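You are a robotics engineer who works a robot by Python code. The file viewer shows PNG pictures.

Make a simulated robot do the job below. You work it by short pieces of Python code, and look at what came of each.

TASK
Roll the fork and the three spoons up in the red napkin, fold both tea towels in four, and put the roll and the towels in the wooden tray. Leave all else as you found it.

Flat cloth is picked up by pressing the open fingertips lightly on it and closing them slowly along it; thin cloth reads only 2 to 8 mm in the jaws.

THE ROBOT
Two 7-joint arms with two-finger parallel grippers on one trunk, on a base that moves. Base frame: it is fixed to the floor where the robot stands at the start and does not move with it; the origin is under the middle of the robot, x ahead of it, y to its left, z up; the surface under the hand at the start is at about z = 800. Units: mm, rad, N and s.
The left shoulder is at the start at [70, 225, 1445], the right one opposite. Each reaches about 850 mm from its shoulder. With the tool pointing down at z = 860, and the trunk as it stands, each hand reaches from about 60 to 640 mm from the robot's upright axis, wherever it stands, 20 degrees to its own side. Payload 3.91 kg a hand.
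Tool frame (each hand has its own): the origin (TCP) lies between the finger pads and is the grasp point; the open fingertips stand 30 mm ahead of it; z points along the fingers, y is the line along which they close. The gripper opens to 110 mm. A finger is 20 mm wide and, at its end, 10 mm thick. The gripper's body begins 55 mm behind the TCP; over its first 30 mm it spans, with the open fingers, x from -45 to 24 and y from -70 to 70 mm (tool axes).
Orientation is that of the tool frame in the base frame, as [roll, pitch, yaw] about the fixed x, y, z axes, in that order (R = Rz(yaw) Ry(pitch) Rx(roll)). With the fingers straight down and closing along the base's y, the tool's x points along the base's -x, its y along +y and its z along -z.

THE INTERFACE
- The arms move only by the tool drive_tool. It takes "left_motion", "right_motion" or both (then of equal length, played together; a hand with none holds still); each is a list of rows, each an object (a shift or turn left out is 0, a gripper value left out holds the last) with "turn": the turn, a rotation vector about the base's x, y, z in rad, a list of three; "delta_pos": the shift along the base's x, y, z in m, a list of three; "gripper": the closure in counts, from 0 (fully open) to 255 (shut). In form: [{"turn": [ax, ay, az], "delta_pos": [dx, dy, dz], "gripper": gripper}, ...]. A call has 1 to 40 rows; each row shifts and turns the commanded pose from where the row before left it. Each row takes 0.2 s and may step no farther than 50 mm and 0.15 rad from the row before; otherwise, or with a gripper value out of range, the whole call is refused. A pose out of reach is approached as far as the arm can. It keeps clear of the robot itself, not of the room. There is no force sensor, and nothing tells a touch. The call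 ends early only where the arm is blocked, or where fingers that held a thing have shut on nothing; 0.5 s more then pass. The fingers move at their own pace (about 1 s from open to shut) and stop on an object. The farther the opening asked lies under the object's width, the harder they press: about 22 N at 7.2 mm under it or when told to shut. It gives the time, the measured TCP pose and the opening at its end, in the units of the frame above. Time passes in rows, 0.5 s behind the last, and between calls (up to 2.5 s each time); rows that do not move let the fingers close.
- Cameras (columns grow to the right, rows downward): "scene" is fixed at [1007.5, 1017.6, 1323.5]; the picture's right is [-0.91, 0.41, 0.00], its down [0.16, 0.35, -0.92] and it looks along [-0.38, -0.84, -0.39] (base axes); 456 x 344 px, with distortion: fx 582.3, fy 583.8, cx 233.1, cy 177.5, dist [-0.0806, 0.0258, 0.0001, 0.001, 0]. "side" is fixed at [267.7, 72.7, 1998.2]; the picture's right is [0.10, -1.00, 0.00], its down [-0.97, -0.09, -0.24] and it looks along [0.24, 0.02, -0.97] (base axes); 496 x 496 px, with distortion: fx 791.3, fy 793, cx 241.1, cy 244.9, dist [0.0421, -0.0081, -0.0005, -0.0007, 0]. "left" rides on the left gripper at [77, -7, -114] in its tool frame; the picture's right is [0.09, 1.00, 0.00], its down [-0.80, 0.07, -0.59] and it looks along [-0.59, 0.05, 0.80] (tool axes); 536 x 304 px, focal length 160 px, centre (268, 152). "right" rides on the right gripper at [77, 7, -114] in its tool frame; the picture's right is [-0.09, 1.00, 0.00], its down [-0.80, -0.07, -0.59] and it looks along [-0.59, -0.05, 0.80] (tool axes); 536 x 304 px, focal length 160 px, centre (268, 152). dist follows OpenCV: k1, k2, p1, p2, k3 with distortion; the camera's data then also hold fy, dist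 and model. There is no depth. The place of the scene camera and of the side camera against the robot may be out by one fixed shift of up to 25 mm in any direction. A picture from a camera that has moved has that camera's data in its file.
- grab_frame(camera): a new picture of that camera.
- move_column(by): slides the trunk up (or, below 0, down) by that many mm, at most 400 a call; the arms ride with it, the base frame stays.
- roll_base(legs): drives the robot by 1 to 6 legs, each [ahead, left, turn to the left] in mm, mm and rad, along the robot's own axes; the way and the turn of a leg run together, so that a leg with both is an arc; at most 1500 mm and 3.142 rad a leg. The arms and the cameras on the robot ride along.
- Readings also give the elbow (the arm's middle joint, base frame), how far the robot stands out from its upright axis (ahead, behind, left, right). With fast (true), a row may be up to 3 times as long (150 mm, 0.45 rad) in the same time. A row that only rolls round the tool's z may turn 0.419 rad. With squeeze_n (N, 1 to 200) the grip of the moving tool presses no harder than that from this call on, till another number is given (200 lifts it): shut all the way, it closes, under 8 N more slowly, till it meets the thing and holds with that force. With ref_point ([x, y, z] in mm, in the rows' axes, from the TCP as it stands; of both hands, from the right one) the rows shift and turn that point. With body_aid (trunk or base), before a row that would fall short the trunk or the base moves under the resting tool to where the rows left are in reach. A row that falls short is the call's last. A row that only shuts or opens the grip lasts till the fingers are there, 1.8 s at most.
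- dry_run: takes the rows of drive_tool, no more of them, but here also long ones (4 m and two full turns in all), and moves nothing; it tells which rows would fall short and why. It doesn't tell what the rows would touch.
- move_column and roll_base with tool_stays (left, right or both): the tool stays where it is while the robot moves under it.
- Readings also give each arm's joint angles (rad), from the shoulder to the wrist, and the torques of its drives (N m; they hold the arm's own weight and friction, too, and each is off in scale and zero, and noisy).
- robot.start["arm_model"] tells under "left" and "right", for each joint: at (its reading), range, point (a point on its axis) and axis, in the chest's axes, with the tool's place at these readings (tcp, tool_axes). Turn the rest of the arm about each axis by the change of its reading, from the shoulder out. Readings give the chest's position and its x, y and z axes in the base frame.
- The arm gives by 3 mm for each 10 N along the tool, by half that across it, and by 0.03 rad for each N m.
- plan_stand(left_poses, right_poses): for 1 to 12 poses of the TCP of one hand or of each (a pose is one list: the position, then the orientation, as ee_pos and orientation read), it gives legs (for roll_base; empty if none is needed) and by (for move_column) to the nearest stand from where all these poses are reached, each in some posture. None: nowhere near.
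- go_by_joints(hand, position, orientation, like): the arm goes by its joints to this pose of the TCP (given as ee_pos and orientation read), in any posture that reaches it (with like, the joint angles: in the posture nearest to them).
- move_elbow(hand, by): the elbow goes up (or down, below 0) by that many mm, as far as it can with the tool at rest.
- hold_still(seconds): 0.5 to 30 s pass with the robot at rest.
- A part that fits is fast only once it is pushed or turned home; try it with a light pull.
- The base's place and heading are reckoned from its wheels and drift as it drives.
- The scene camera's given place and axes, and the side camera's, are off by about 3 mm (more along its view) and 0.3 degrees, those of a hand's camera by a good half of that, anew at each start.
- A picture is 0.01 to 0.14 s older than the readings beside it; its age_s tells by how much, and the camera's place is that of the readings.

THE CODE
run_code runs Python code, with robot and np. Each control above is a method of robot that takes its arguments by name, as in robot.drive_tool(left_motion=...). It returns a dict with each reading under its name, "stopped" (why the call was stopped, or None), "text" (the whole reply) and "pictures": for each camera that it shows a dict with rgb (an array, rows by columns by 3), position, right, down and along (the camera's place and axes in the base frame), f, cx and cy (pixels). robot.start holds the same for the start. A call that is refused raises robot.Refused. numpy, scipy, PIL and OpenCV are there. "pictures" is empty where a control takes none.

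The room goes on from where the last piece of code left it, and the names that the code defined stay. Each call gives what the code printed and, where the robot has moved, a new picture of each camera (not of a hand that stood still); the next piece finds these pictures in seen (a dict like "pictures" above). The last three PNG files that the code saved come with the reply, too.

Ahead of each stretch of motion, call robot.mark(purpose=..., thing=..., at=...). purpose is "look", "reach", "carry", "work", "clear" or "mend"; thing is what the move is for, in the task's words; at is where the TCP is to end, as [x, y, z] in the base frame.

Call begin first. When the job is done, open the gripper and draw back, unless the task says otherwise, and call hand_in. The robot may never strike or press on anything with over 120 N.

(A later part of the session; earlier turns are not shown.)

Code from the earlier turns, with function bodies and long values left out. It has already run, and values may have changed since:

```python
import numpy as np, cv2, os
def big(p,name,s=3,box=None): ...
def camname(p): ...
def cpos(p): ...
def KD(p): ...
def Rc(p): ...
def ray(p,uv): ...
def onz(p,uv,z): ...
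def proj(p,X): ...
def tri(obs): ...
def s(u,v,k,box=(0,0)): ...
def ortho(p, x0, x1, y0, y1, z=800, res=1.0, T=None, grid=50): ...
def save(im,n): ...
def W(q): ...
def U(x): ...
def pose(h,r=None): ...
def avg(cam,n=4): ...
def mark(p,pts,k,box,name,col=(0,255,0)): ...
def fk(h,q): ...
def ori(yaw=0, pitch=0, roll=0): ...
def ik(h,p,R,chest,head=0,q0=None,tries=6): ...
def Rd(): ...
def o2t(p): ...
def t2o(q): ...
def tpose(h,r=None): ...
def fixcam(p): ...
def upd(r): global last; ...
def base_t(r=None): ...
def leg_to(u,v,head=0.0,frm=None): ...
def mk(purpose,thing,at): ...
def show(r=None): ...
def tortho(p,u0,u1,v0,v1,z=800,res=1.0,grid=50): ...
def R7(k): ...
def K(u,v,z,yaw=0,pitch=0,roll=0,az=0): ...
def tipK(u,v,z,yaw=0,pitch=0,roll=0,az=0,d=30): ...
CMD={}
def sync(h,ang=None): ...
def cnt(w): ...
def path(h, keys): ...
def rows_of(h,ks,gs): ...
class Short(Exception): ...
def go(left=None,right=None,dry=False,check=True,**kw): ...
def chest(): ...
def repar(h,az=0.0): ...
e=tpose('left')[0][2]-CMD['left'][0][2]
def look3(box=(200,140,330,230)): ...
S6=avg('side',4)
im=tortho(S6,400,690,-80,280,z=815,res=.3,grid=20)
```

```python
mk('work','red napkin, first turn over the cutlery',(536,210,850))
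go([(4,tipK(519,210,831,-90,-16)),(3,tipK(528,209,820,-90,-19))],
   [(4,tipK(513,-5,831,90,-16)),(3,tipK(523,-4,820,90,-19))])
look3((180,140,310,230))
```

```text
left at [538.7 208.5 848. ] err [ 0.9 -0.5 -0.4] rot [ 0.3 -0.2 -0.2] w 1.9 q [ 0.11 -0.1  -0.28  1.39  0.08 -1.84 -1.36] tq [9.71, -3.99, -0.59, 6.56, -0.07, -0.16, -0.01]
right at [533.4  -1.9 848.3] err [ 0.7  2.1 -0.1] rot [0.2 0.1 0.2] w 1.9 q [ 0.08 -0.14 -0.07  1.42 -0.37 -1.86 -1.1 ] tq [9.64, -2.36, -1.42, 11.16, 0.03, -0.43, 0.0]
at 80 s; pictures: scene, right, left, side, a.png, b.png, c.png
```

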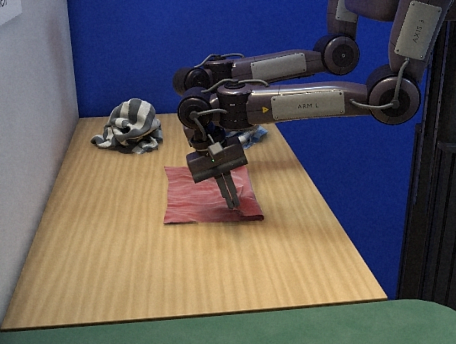

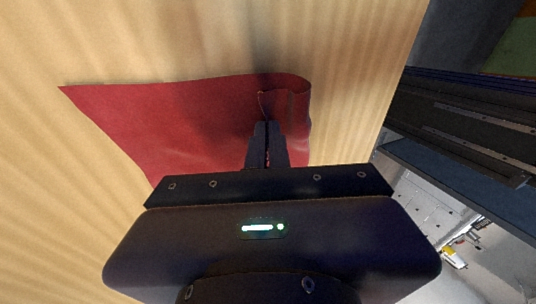

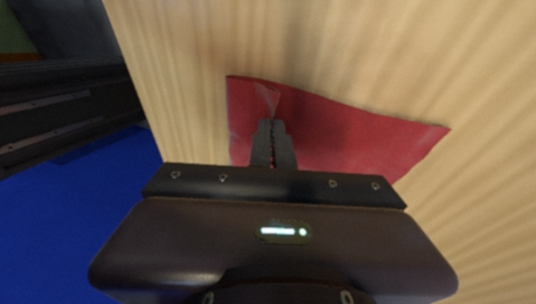

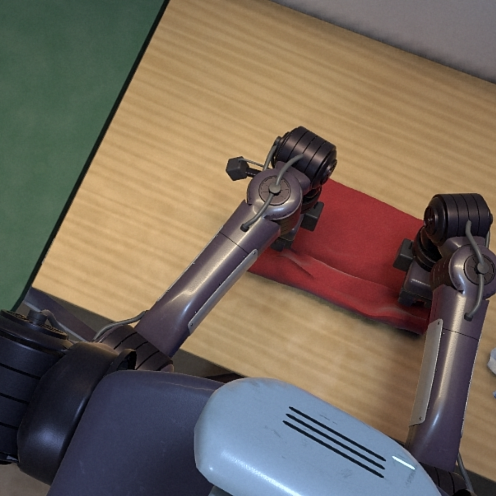

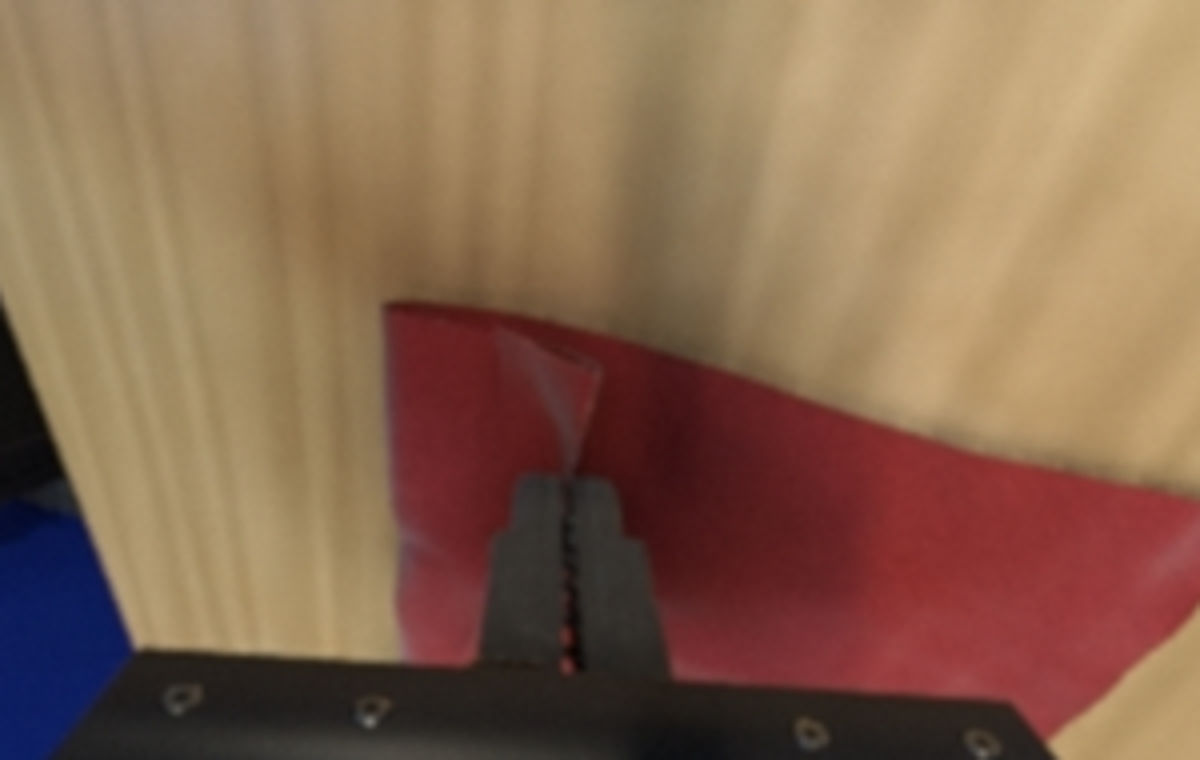

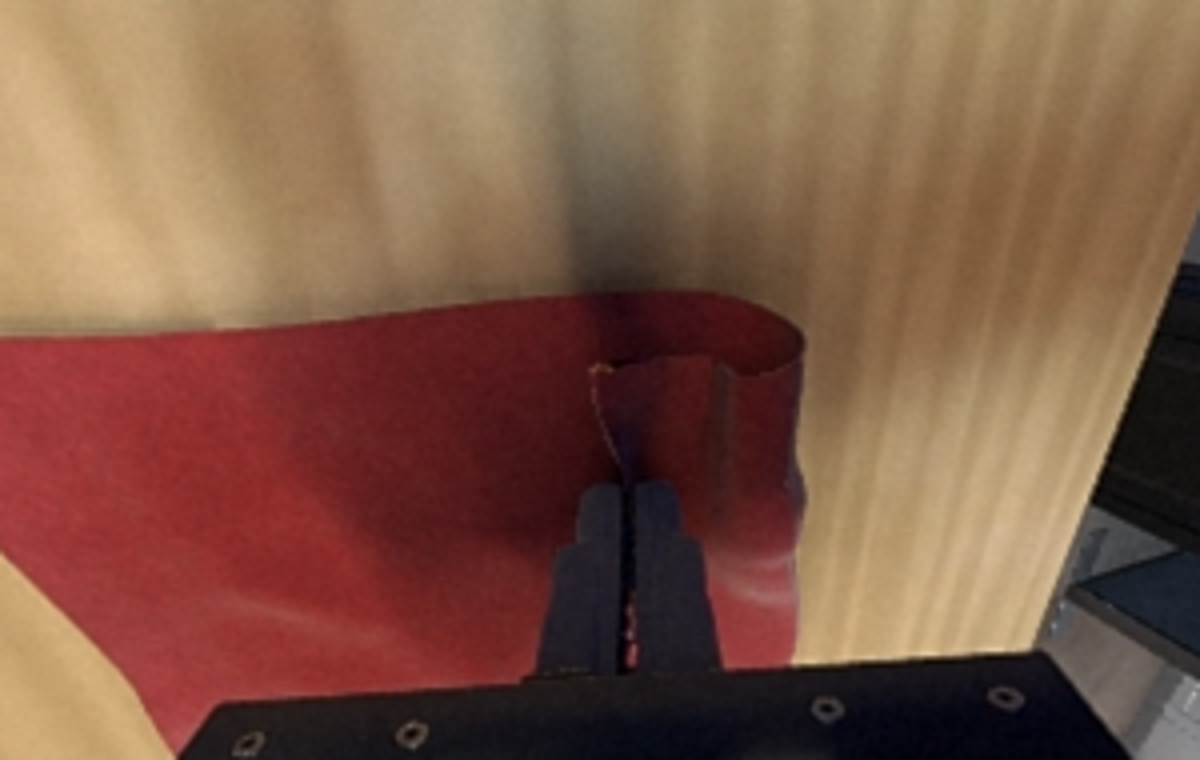

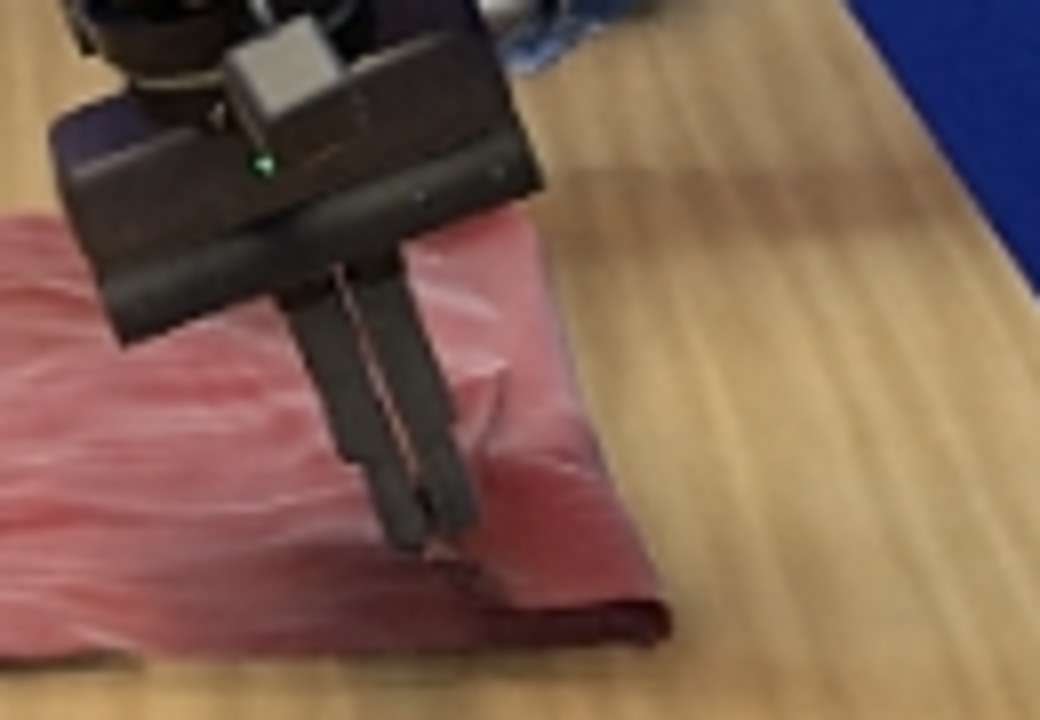

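```python
mk('reach','red napkin, far edge',(648,205,850))
go([(3,tipK(531,209,823,-90,-19),30),(3,tipK(552,208,848,-90,-14)),(5,tipK(635,205,845,-90,0)),(3,tipK(649,205,820,-90,0))],
   [(3,tipK(526,-4,823,90,-19),30),(3,tipK(546,-5,848,90,-14)),(5,tipK(622,-8,845,90,0)),(3,tipK(636,-8,820,90,0))])
def topview(box=(400,690,-80,280),z=810,res=.3,name='a.png',gain=1.3,grid=20):
    global ST
    ST=avg('side',4);im=tortho(ST,*box,z=z,res=res,grid=grid)
    save(np.clip(im.astype(float)*gain,0,255).astype(np.uint8),name)
topview()
pl=avg('left',3);pr=avg('right',3)
a=tortho(pl,450,700,100,300,z=801,res=.3,grid=10);b=tortho(pr,450,700,-100,100,z=801,res=.3,grid=10)
save(np.hstack([a,b]),'b.png');big(avg('scene',3),'c.png',8,(160,140,290,230))
```

```text
left at [650.  204.5 849.8] err [ 1.  -0.5 -0.2] rot [-0.  -0.  -0.1] w 30.0 q [ 0.29 -0.09 -0.29  1.22  0.05 -1.52 -1.32] tq [12.24, -3.43, 0.16, 6.97, -0.01, 0.13, -0.13]
right at [636.4  -5.7 850.2] err [0.4 2.3 0.2] rot [ 0.  -0.1  0.4] w 30.0 q [ 0.24 -0.03 -0.18  1.3  -0.36 -1.53 -1.03] tq [11.47, -2.23, 0.45, 11.94, 0.03, -0.05, -0.12]
at 84 s; pictures: scene, right, left, side, a.png, b.png, c.png
```

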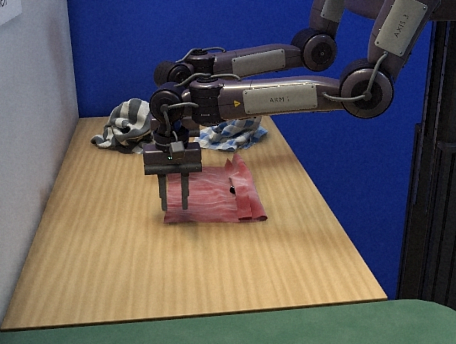

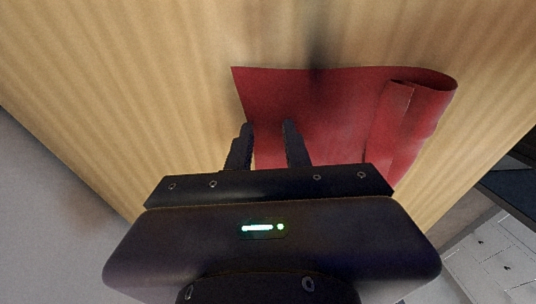

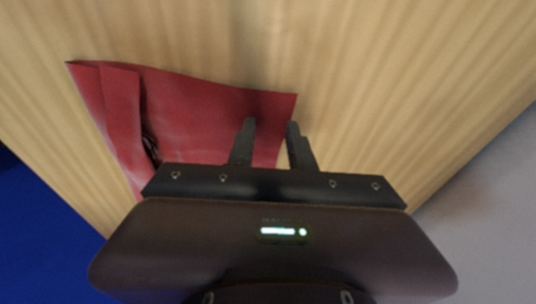

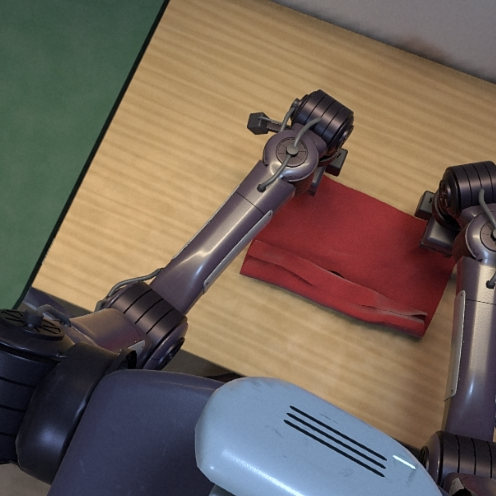

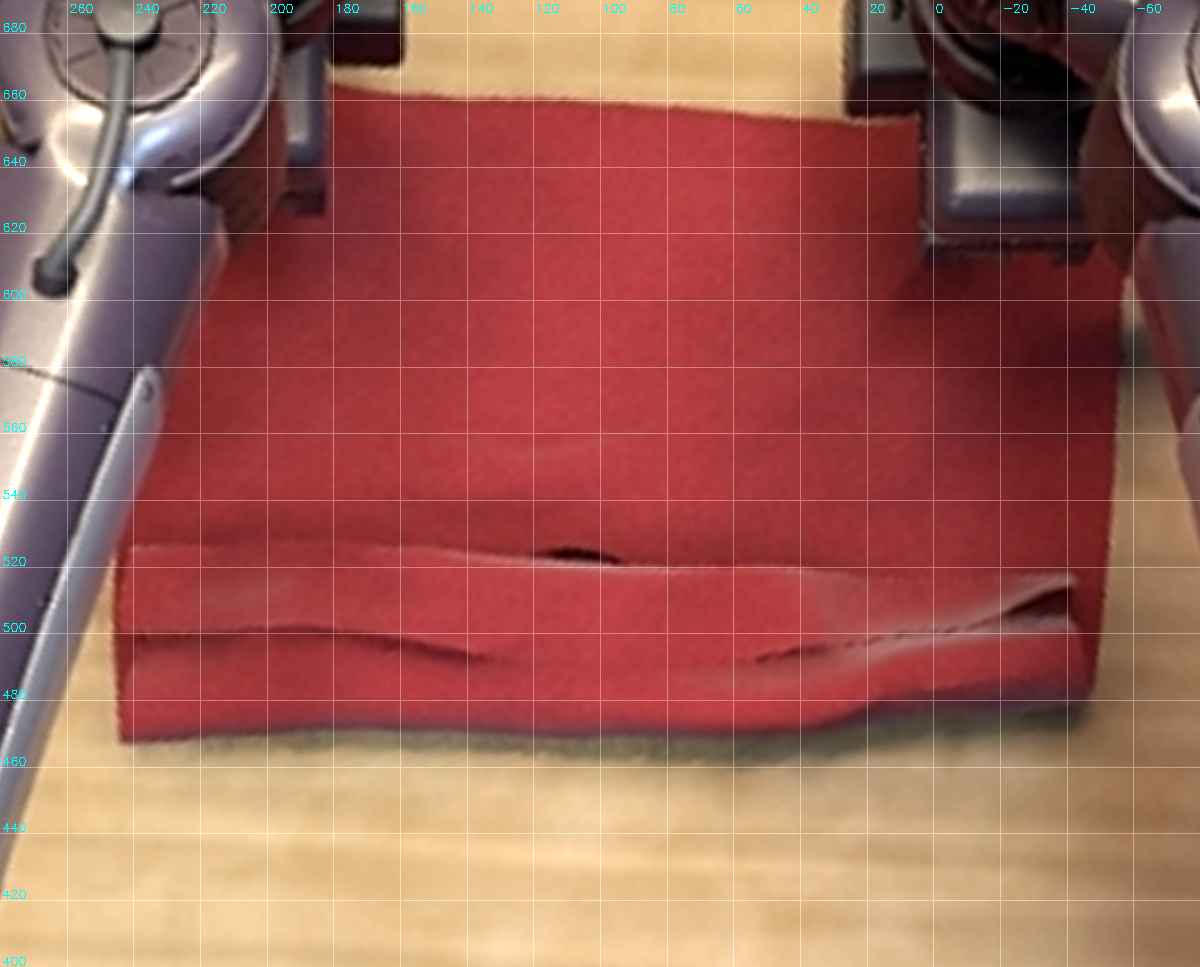

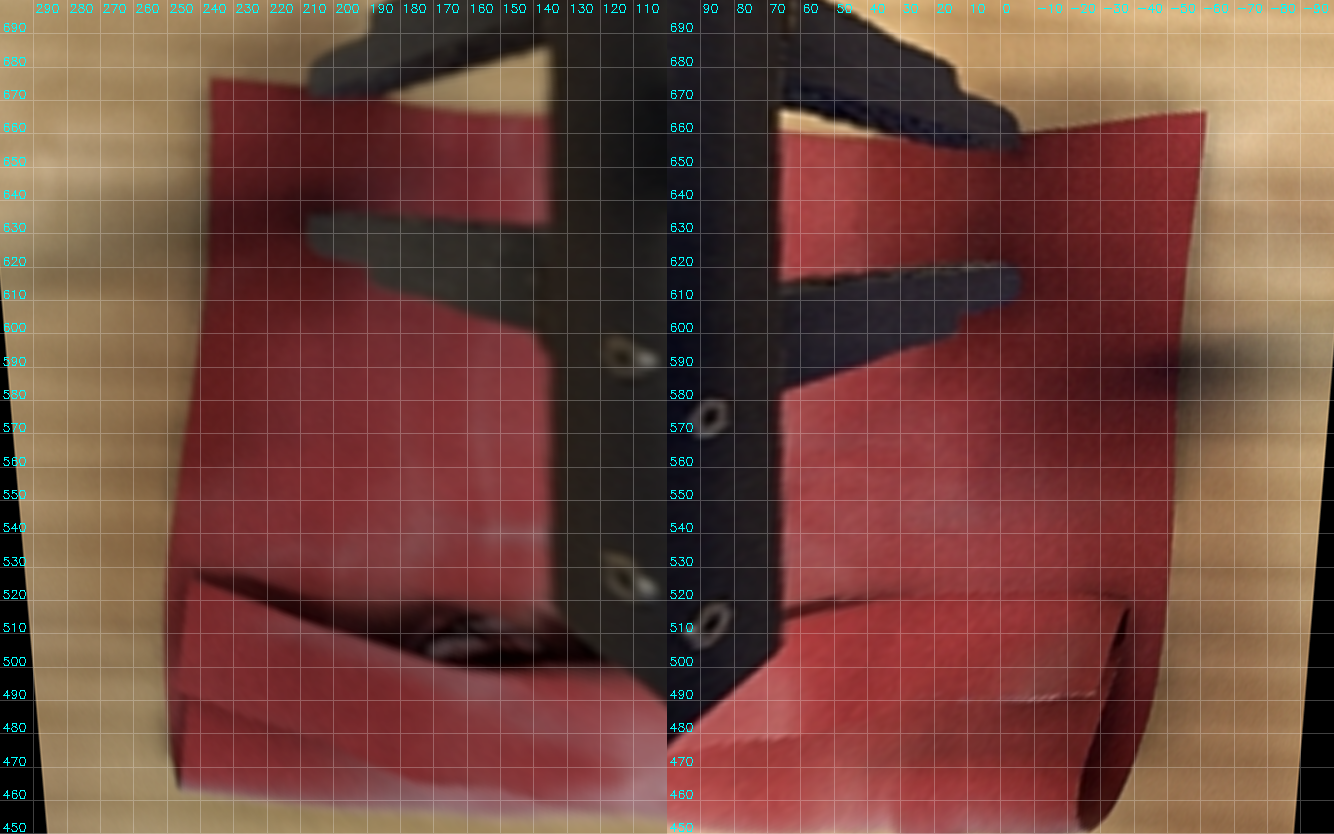

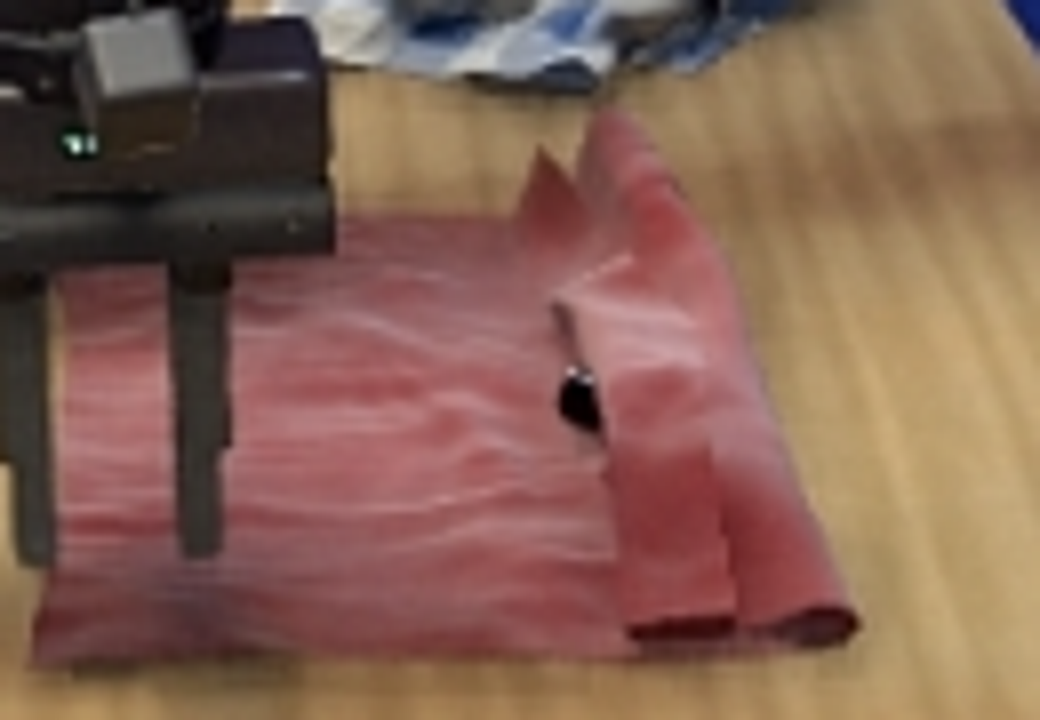

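```python
mk('reach','red napkin, far edge',(657,205,829))
go([(5,tipK(657,205,799,-90,0),22),(1,None)],[(5,tipK(645,-8,799,90,0),22),(1,None)])
mk('work','red napkin, far edge',(649,205,829))
go([(5,tipK(650,205,799.3,-90,0),(0,)),(1,None,0)],[(5,tipK(638,-8,799.3,90,0),(0,)),(1,None,0)])
look3((130,140,290,230))
```

```text
left at [657.3 204.2 830.9] err [ 0.3 -0.8  1.9] rot [-0.  -0.1 -0.2] w 21.8 q [ 0.33 -0.1  -0.28  1.1   0.04 -1.44 -1.32] tq [11.32, -2.92, 0.4, 4.93, 0.07, 0.34, -0.17]
right at [645.   -5.9 831.3] err [0.  2.1 2.3] rot [ 0.  -0.1  0.4] w 21.8 q [ 0.28 -0.02 -0.2   1.19 -0.35 -1.46 -1.03] tq [11.95, -2.2, 0.46, 9.89, 0.2, 0.22, -0.16]
left at [652.1 204.2 831.1] err [ 2.1 -0.8  1.8] rot [-0.3 -0.5 -0. ] w 1.9 q [ 0.3  -0.1  -0.28  1.14  0.04 -1.45 -1.31] tq [9.74, -2.69, 0.24, 5.11, 0.11, -0.15, -0.13]
right at [639.8  -6.  831.3] err [1.8 2.  2. ] rot [ 0.4 -0.1  0.5] w 1.1 q [ 0.26 -0.02 -0.19  1.22 -0.35 -1.47 -1.03] tq [10.95, -1.06, 0.72, 9.42, 0.18, -0.24, -0.06]
at 87 s; pictures: scene, right, left, side, a.png, b.png, c.png
```

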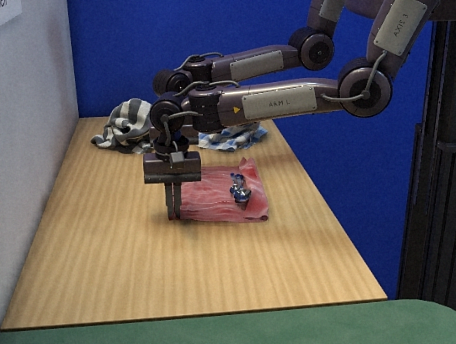

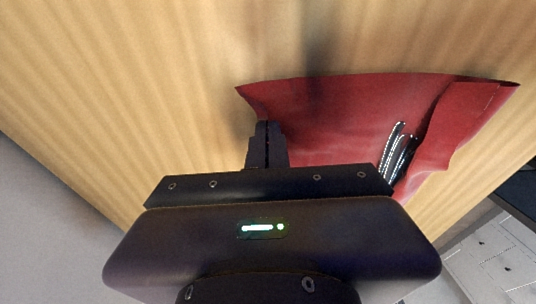

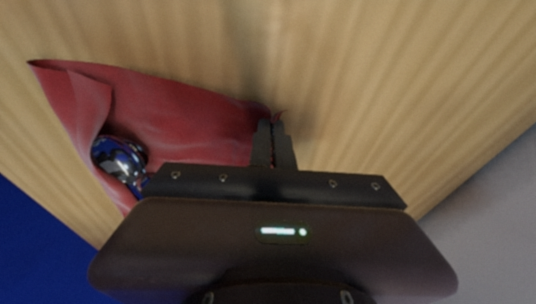

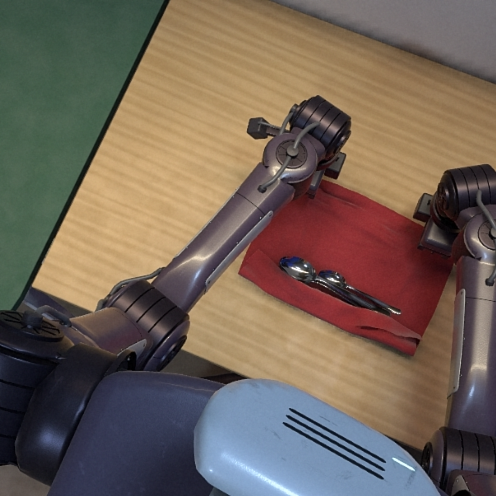

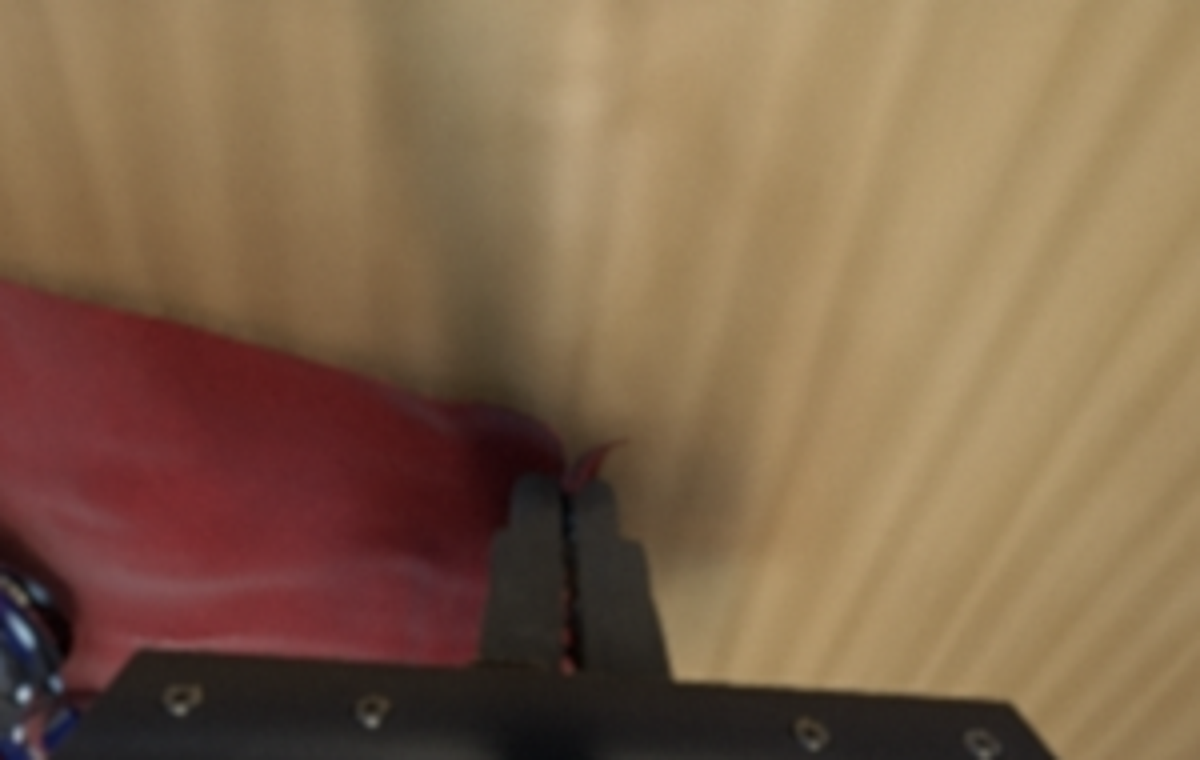

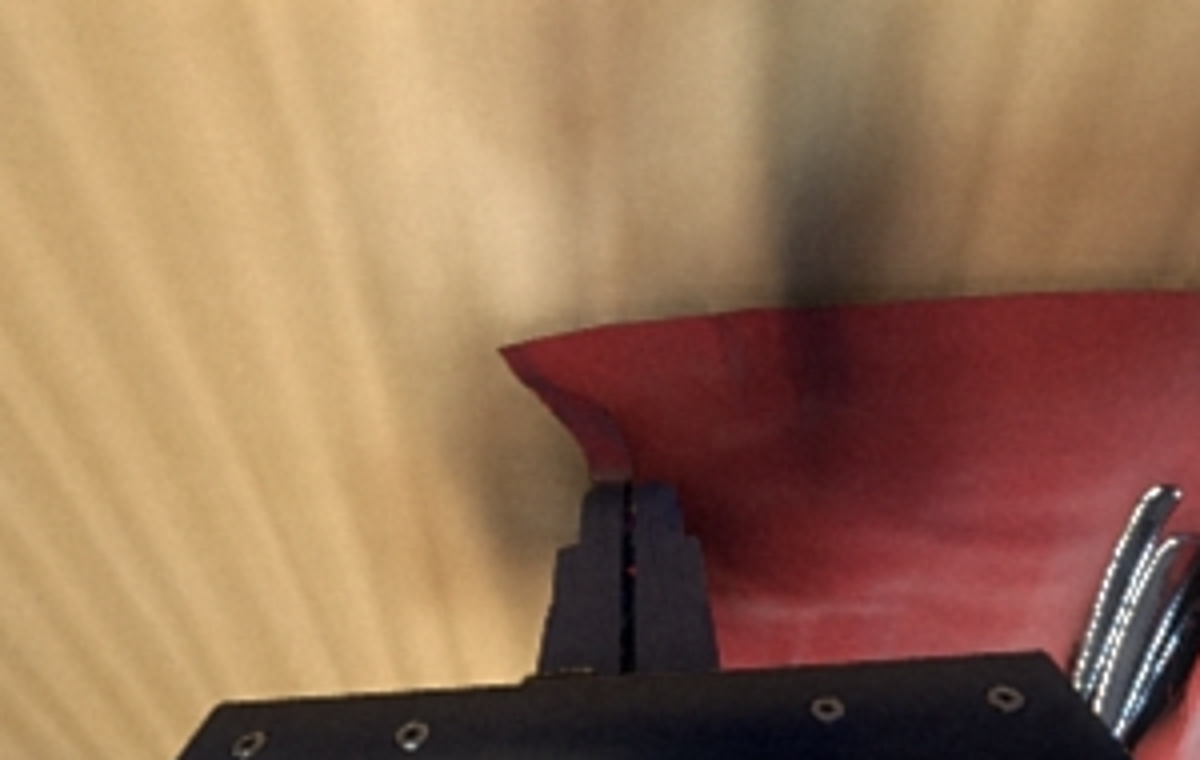

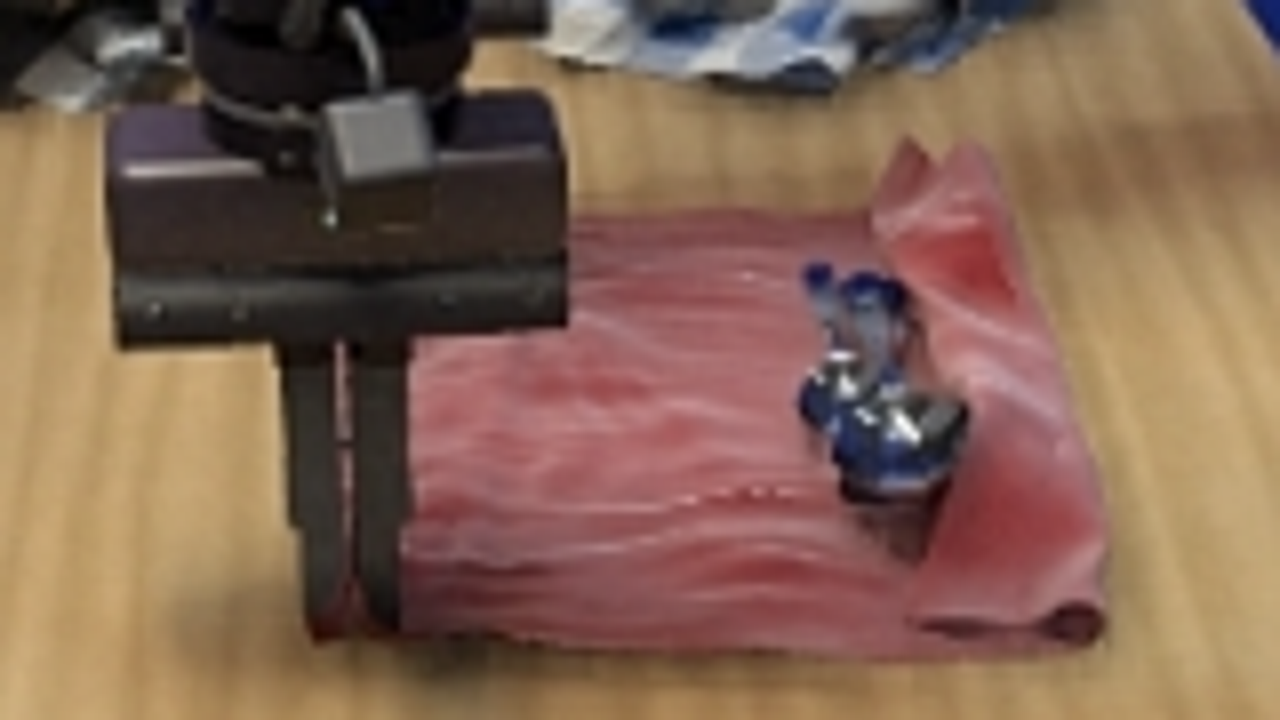

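```python
topview((420,680,-80,280),gain=1.4)
def bright(p,g=1.0,gam=1.0):
    im=p['rgb'] if isinstance(p,dict) else p
    return np.clip(255*(im/255.*g)**gam,0,255).astype(np.uint8)
big(bright(avg('left',4),1.2,.8),'b.png',6,(10,40,210,220));big(bright(avg('right',4),1,.8),'c.png',6,(350,60,536,220))
print(robot.grab_frame(camera='scene')['time_s'])
```

```text
Traceback (most recent call last):
  File "code38", line 7, in <module>
    print(robot.grab_frame(camera='scene')['time_s'])
          ~~~~~~~~~~~~~~~~~~~~~~~~~~~~~~~~^^^^^^^^^^
KeyError: 'time_s'
at 87 s; pictures: a.png, b.png, c.png
```

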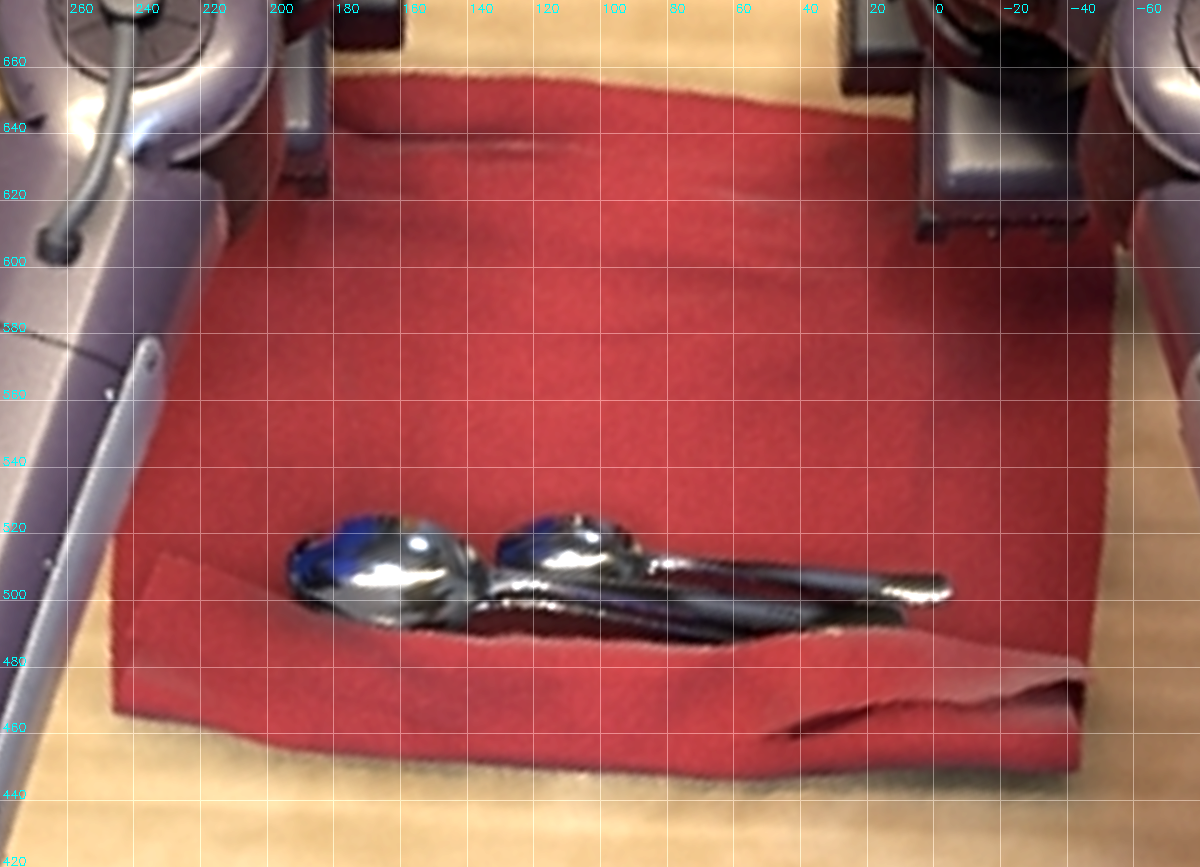

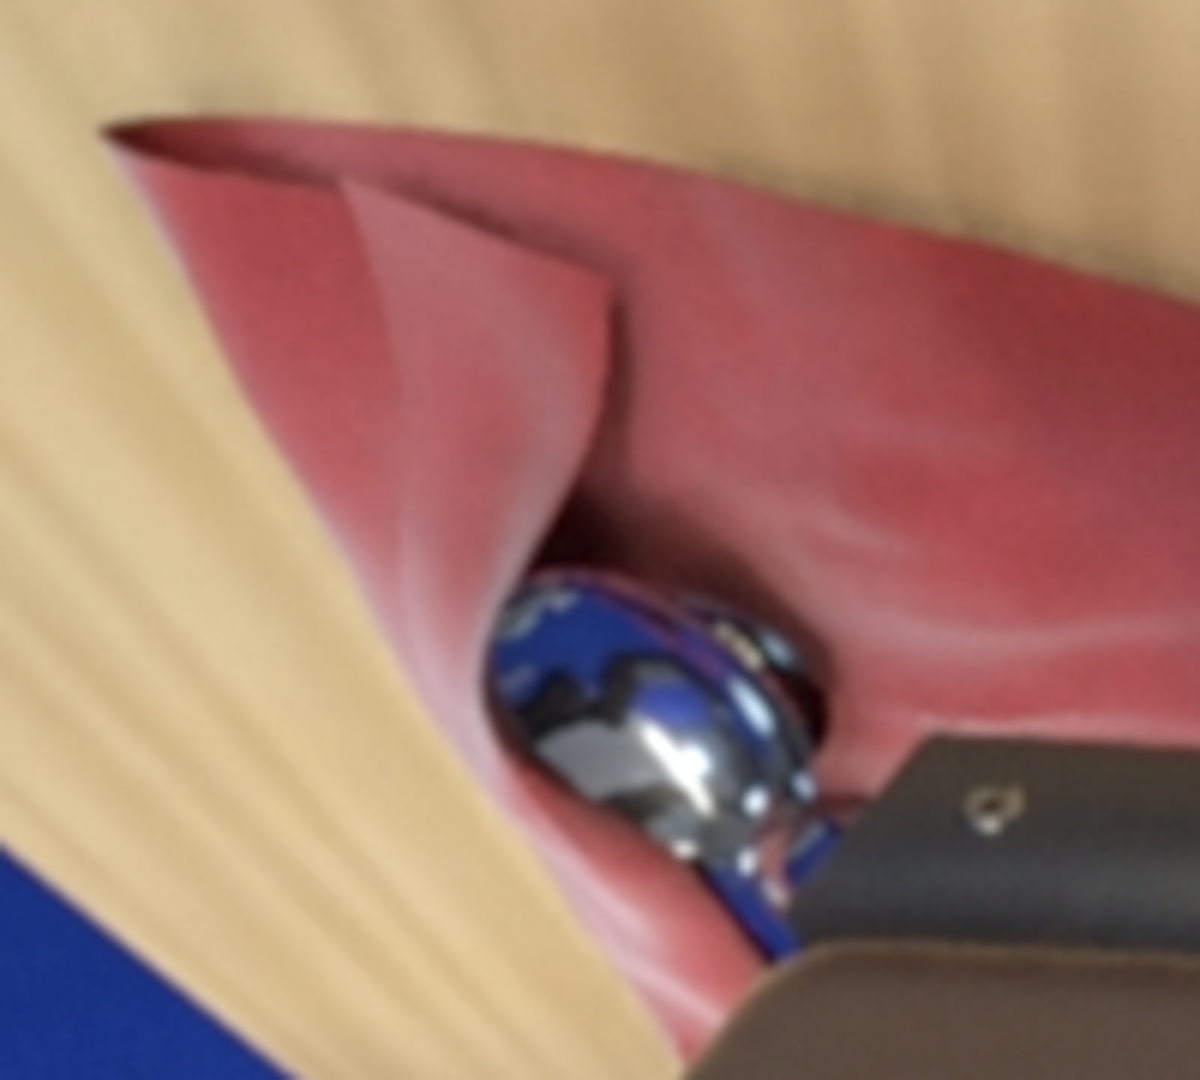

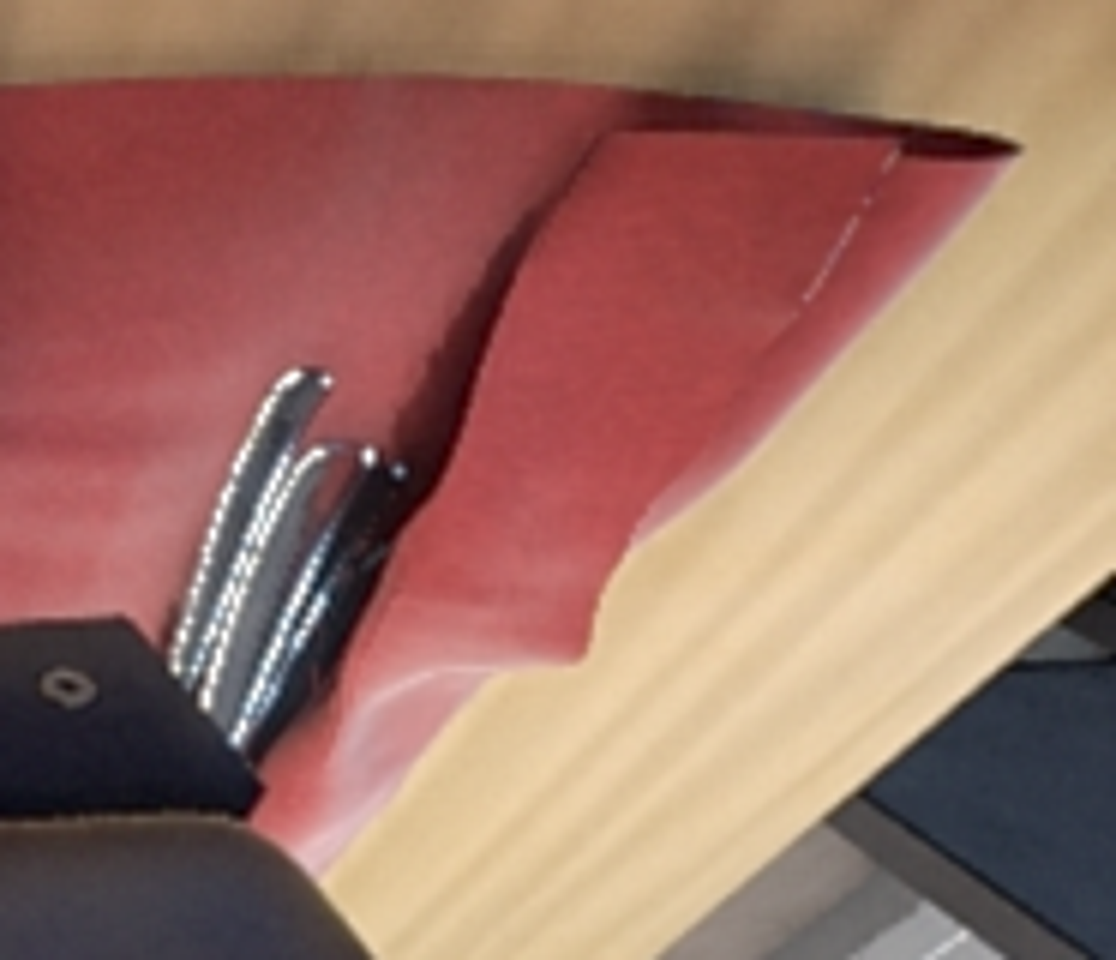

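```python
mk('mend','red napkin, near edge',(440,222,875))
go([(2,tipK(652,205,803,-90,0),22),(3,tipK(648,208,850,-90,0)),(8,tipK(440,222,858,-90,0))],
   [(2,tipK(640,-8,803,90,0),22),(3,tipK(636,-10,850,90,0)),(8,tipK(430,-22,858,90,0))])
look3((160,140,330,230));topview((340,680,-80,280),gain=1.4,name='d.png')
```

```text
left at [441.4 221.5 887.5] err [ 1.4 -0.5 -0.5] rot [ 0.3 -0.  -0. ] w 21.8 q [-0.32  0.2  -0.48  2.01  0.13 -1.64 -1.18] tq [2.63, -1.74, 0.21, 7.27, 0.0, 0.08, -0.09]
right at [430.8 -19.8 888.7] err [0.8 2.2 0.7] rot [-0.1  0.   0.5] w 22.2 q [-0.44  0.09 -0.22  2.07 -0.38 -1.62 -0.96] tq [1.54, -1.23, -0.11, 11.75, -0.02, -0.1, -0.12]
at 91 s; pictures: scene, right, left, side, b.png, c.png, d.png
```

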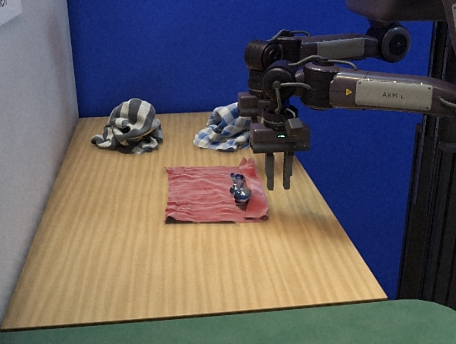

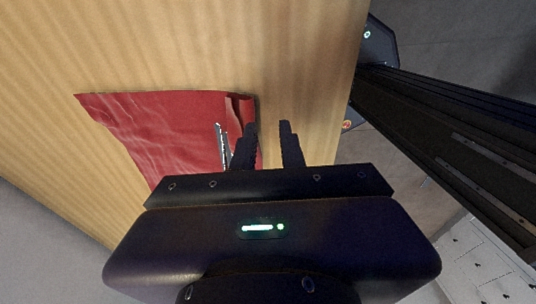

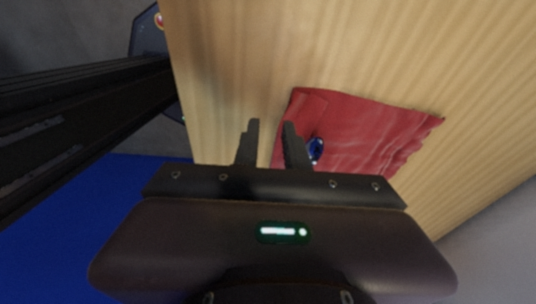

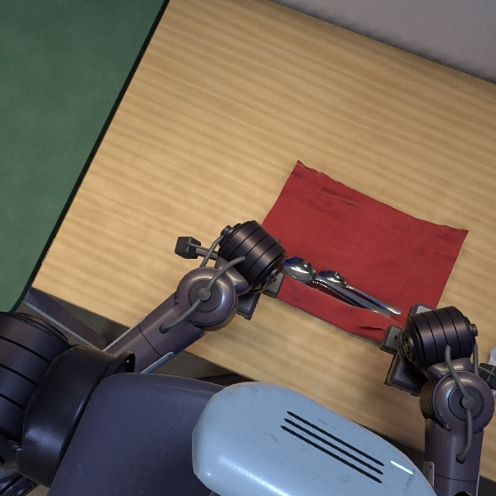

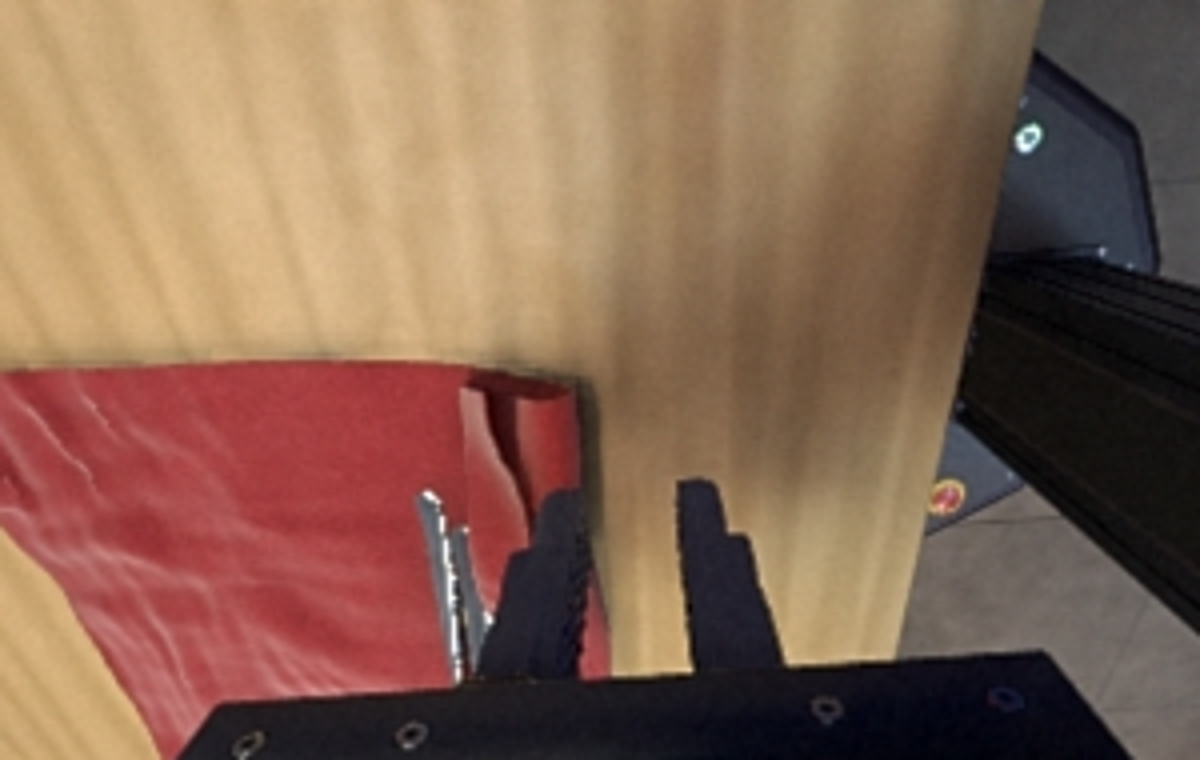

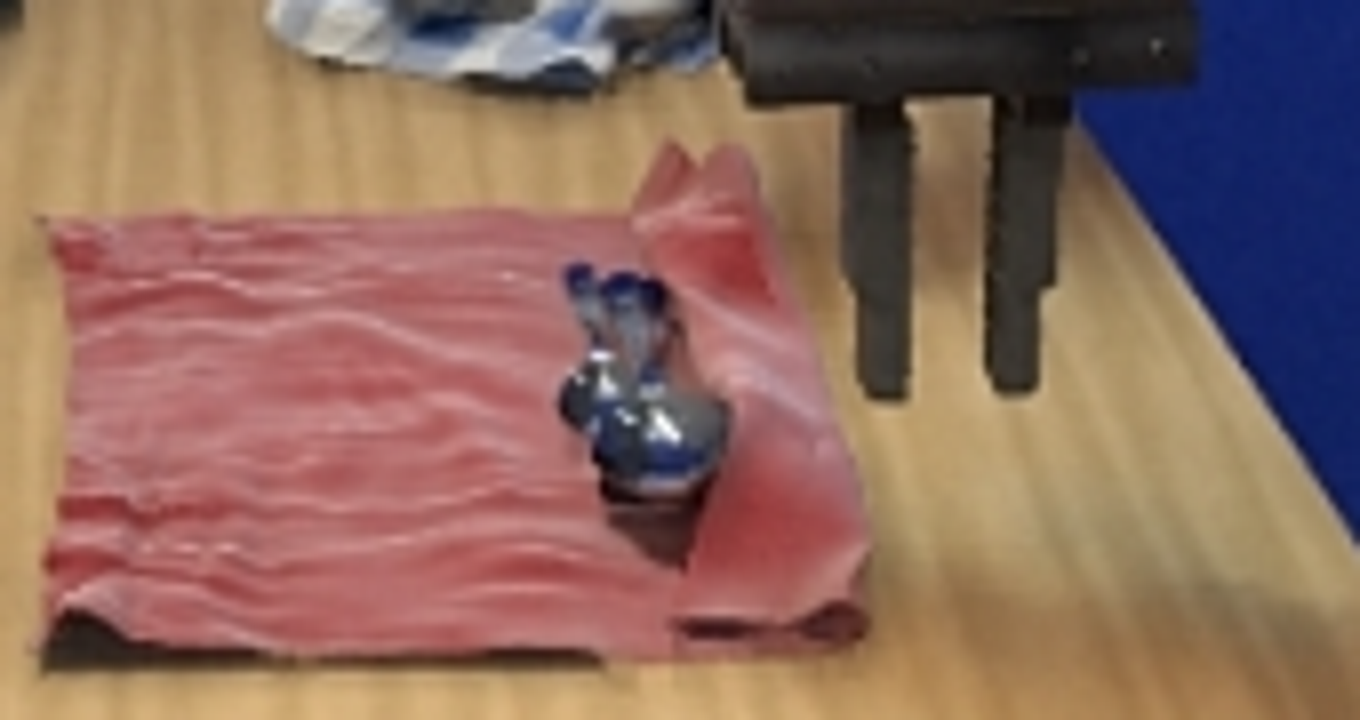

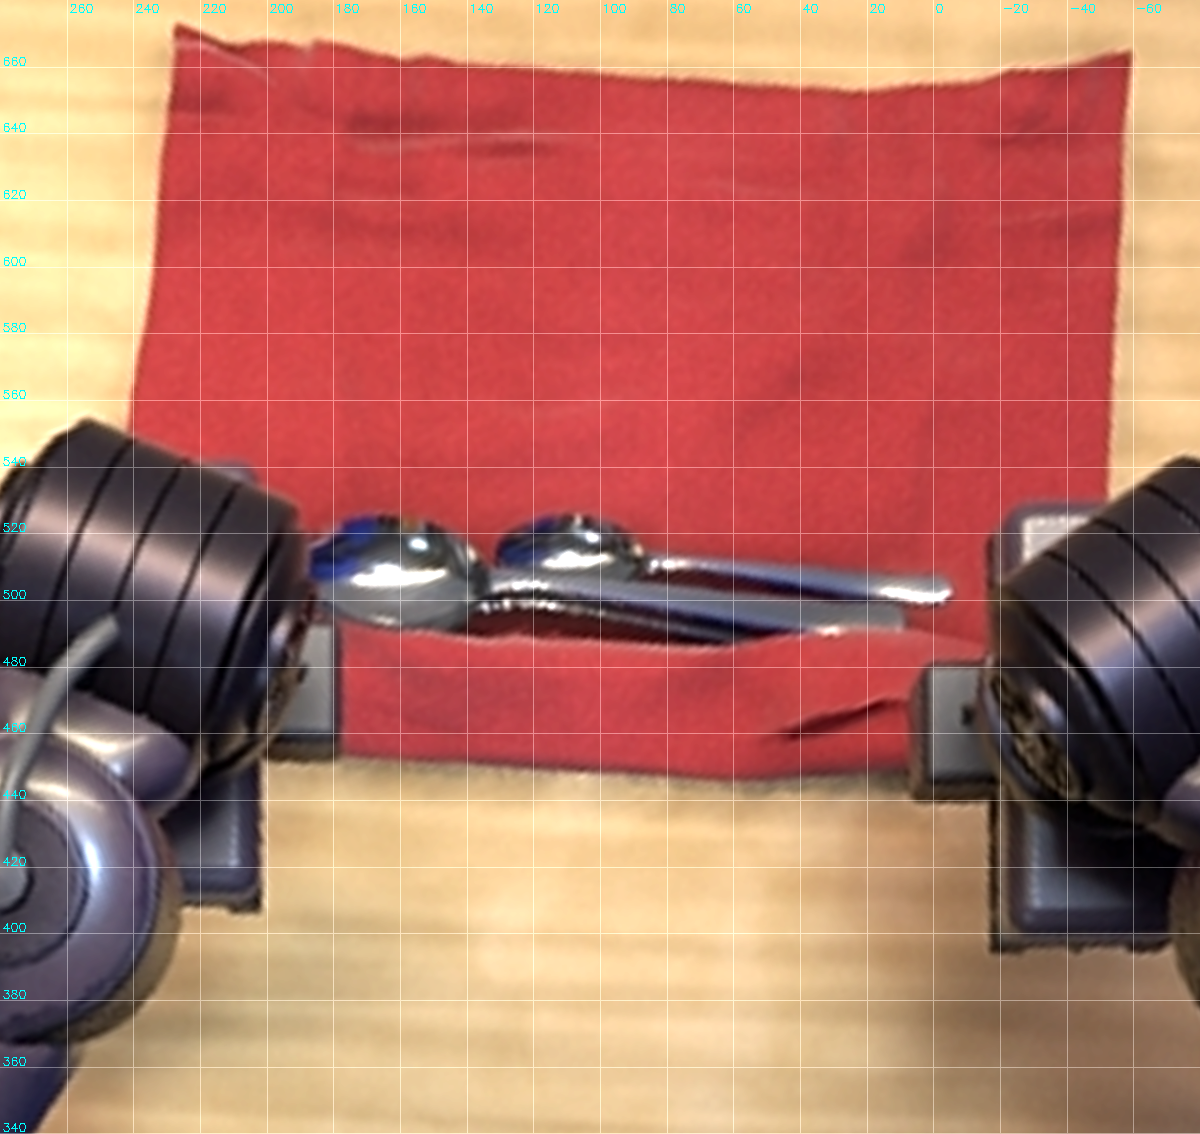

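```python
H1={'left':avg('left',6),'right':avg('right',6),'scene':avg('scene',6)}
big(bright(H1['left'],1.4,.8),'a.png',12,(260,75,360,175));big(bright(H1['right'],1.2,.8),'b.png',12,(195,80,285,170));big(bright(H1['scene'],1.1,.9),'c.png',16,(222,150,282,228))
```

```text
at 91 s; pictures: a.png, b.png, c.png
```

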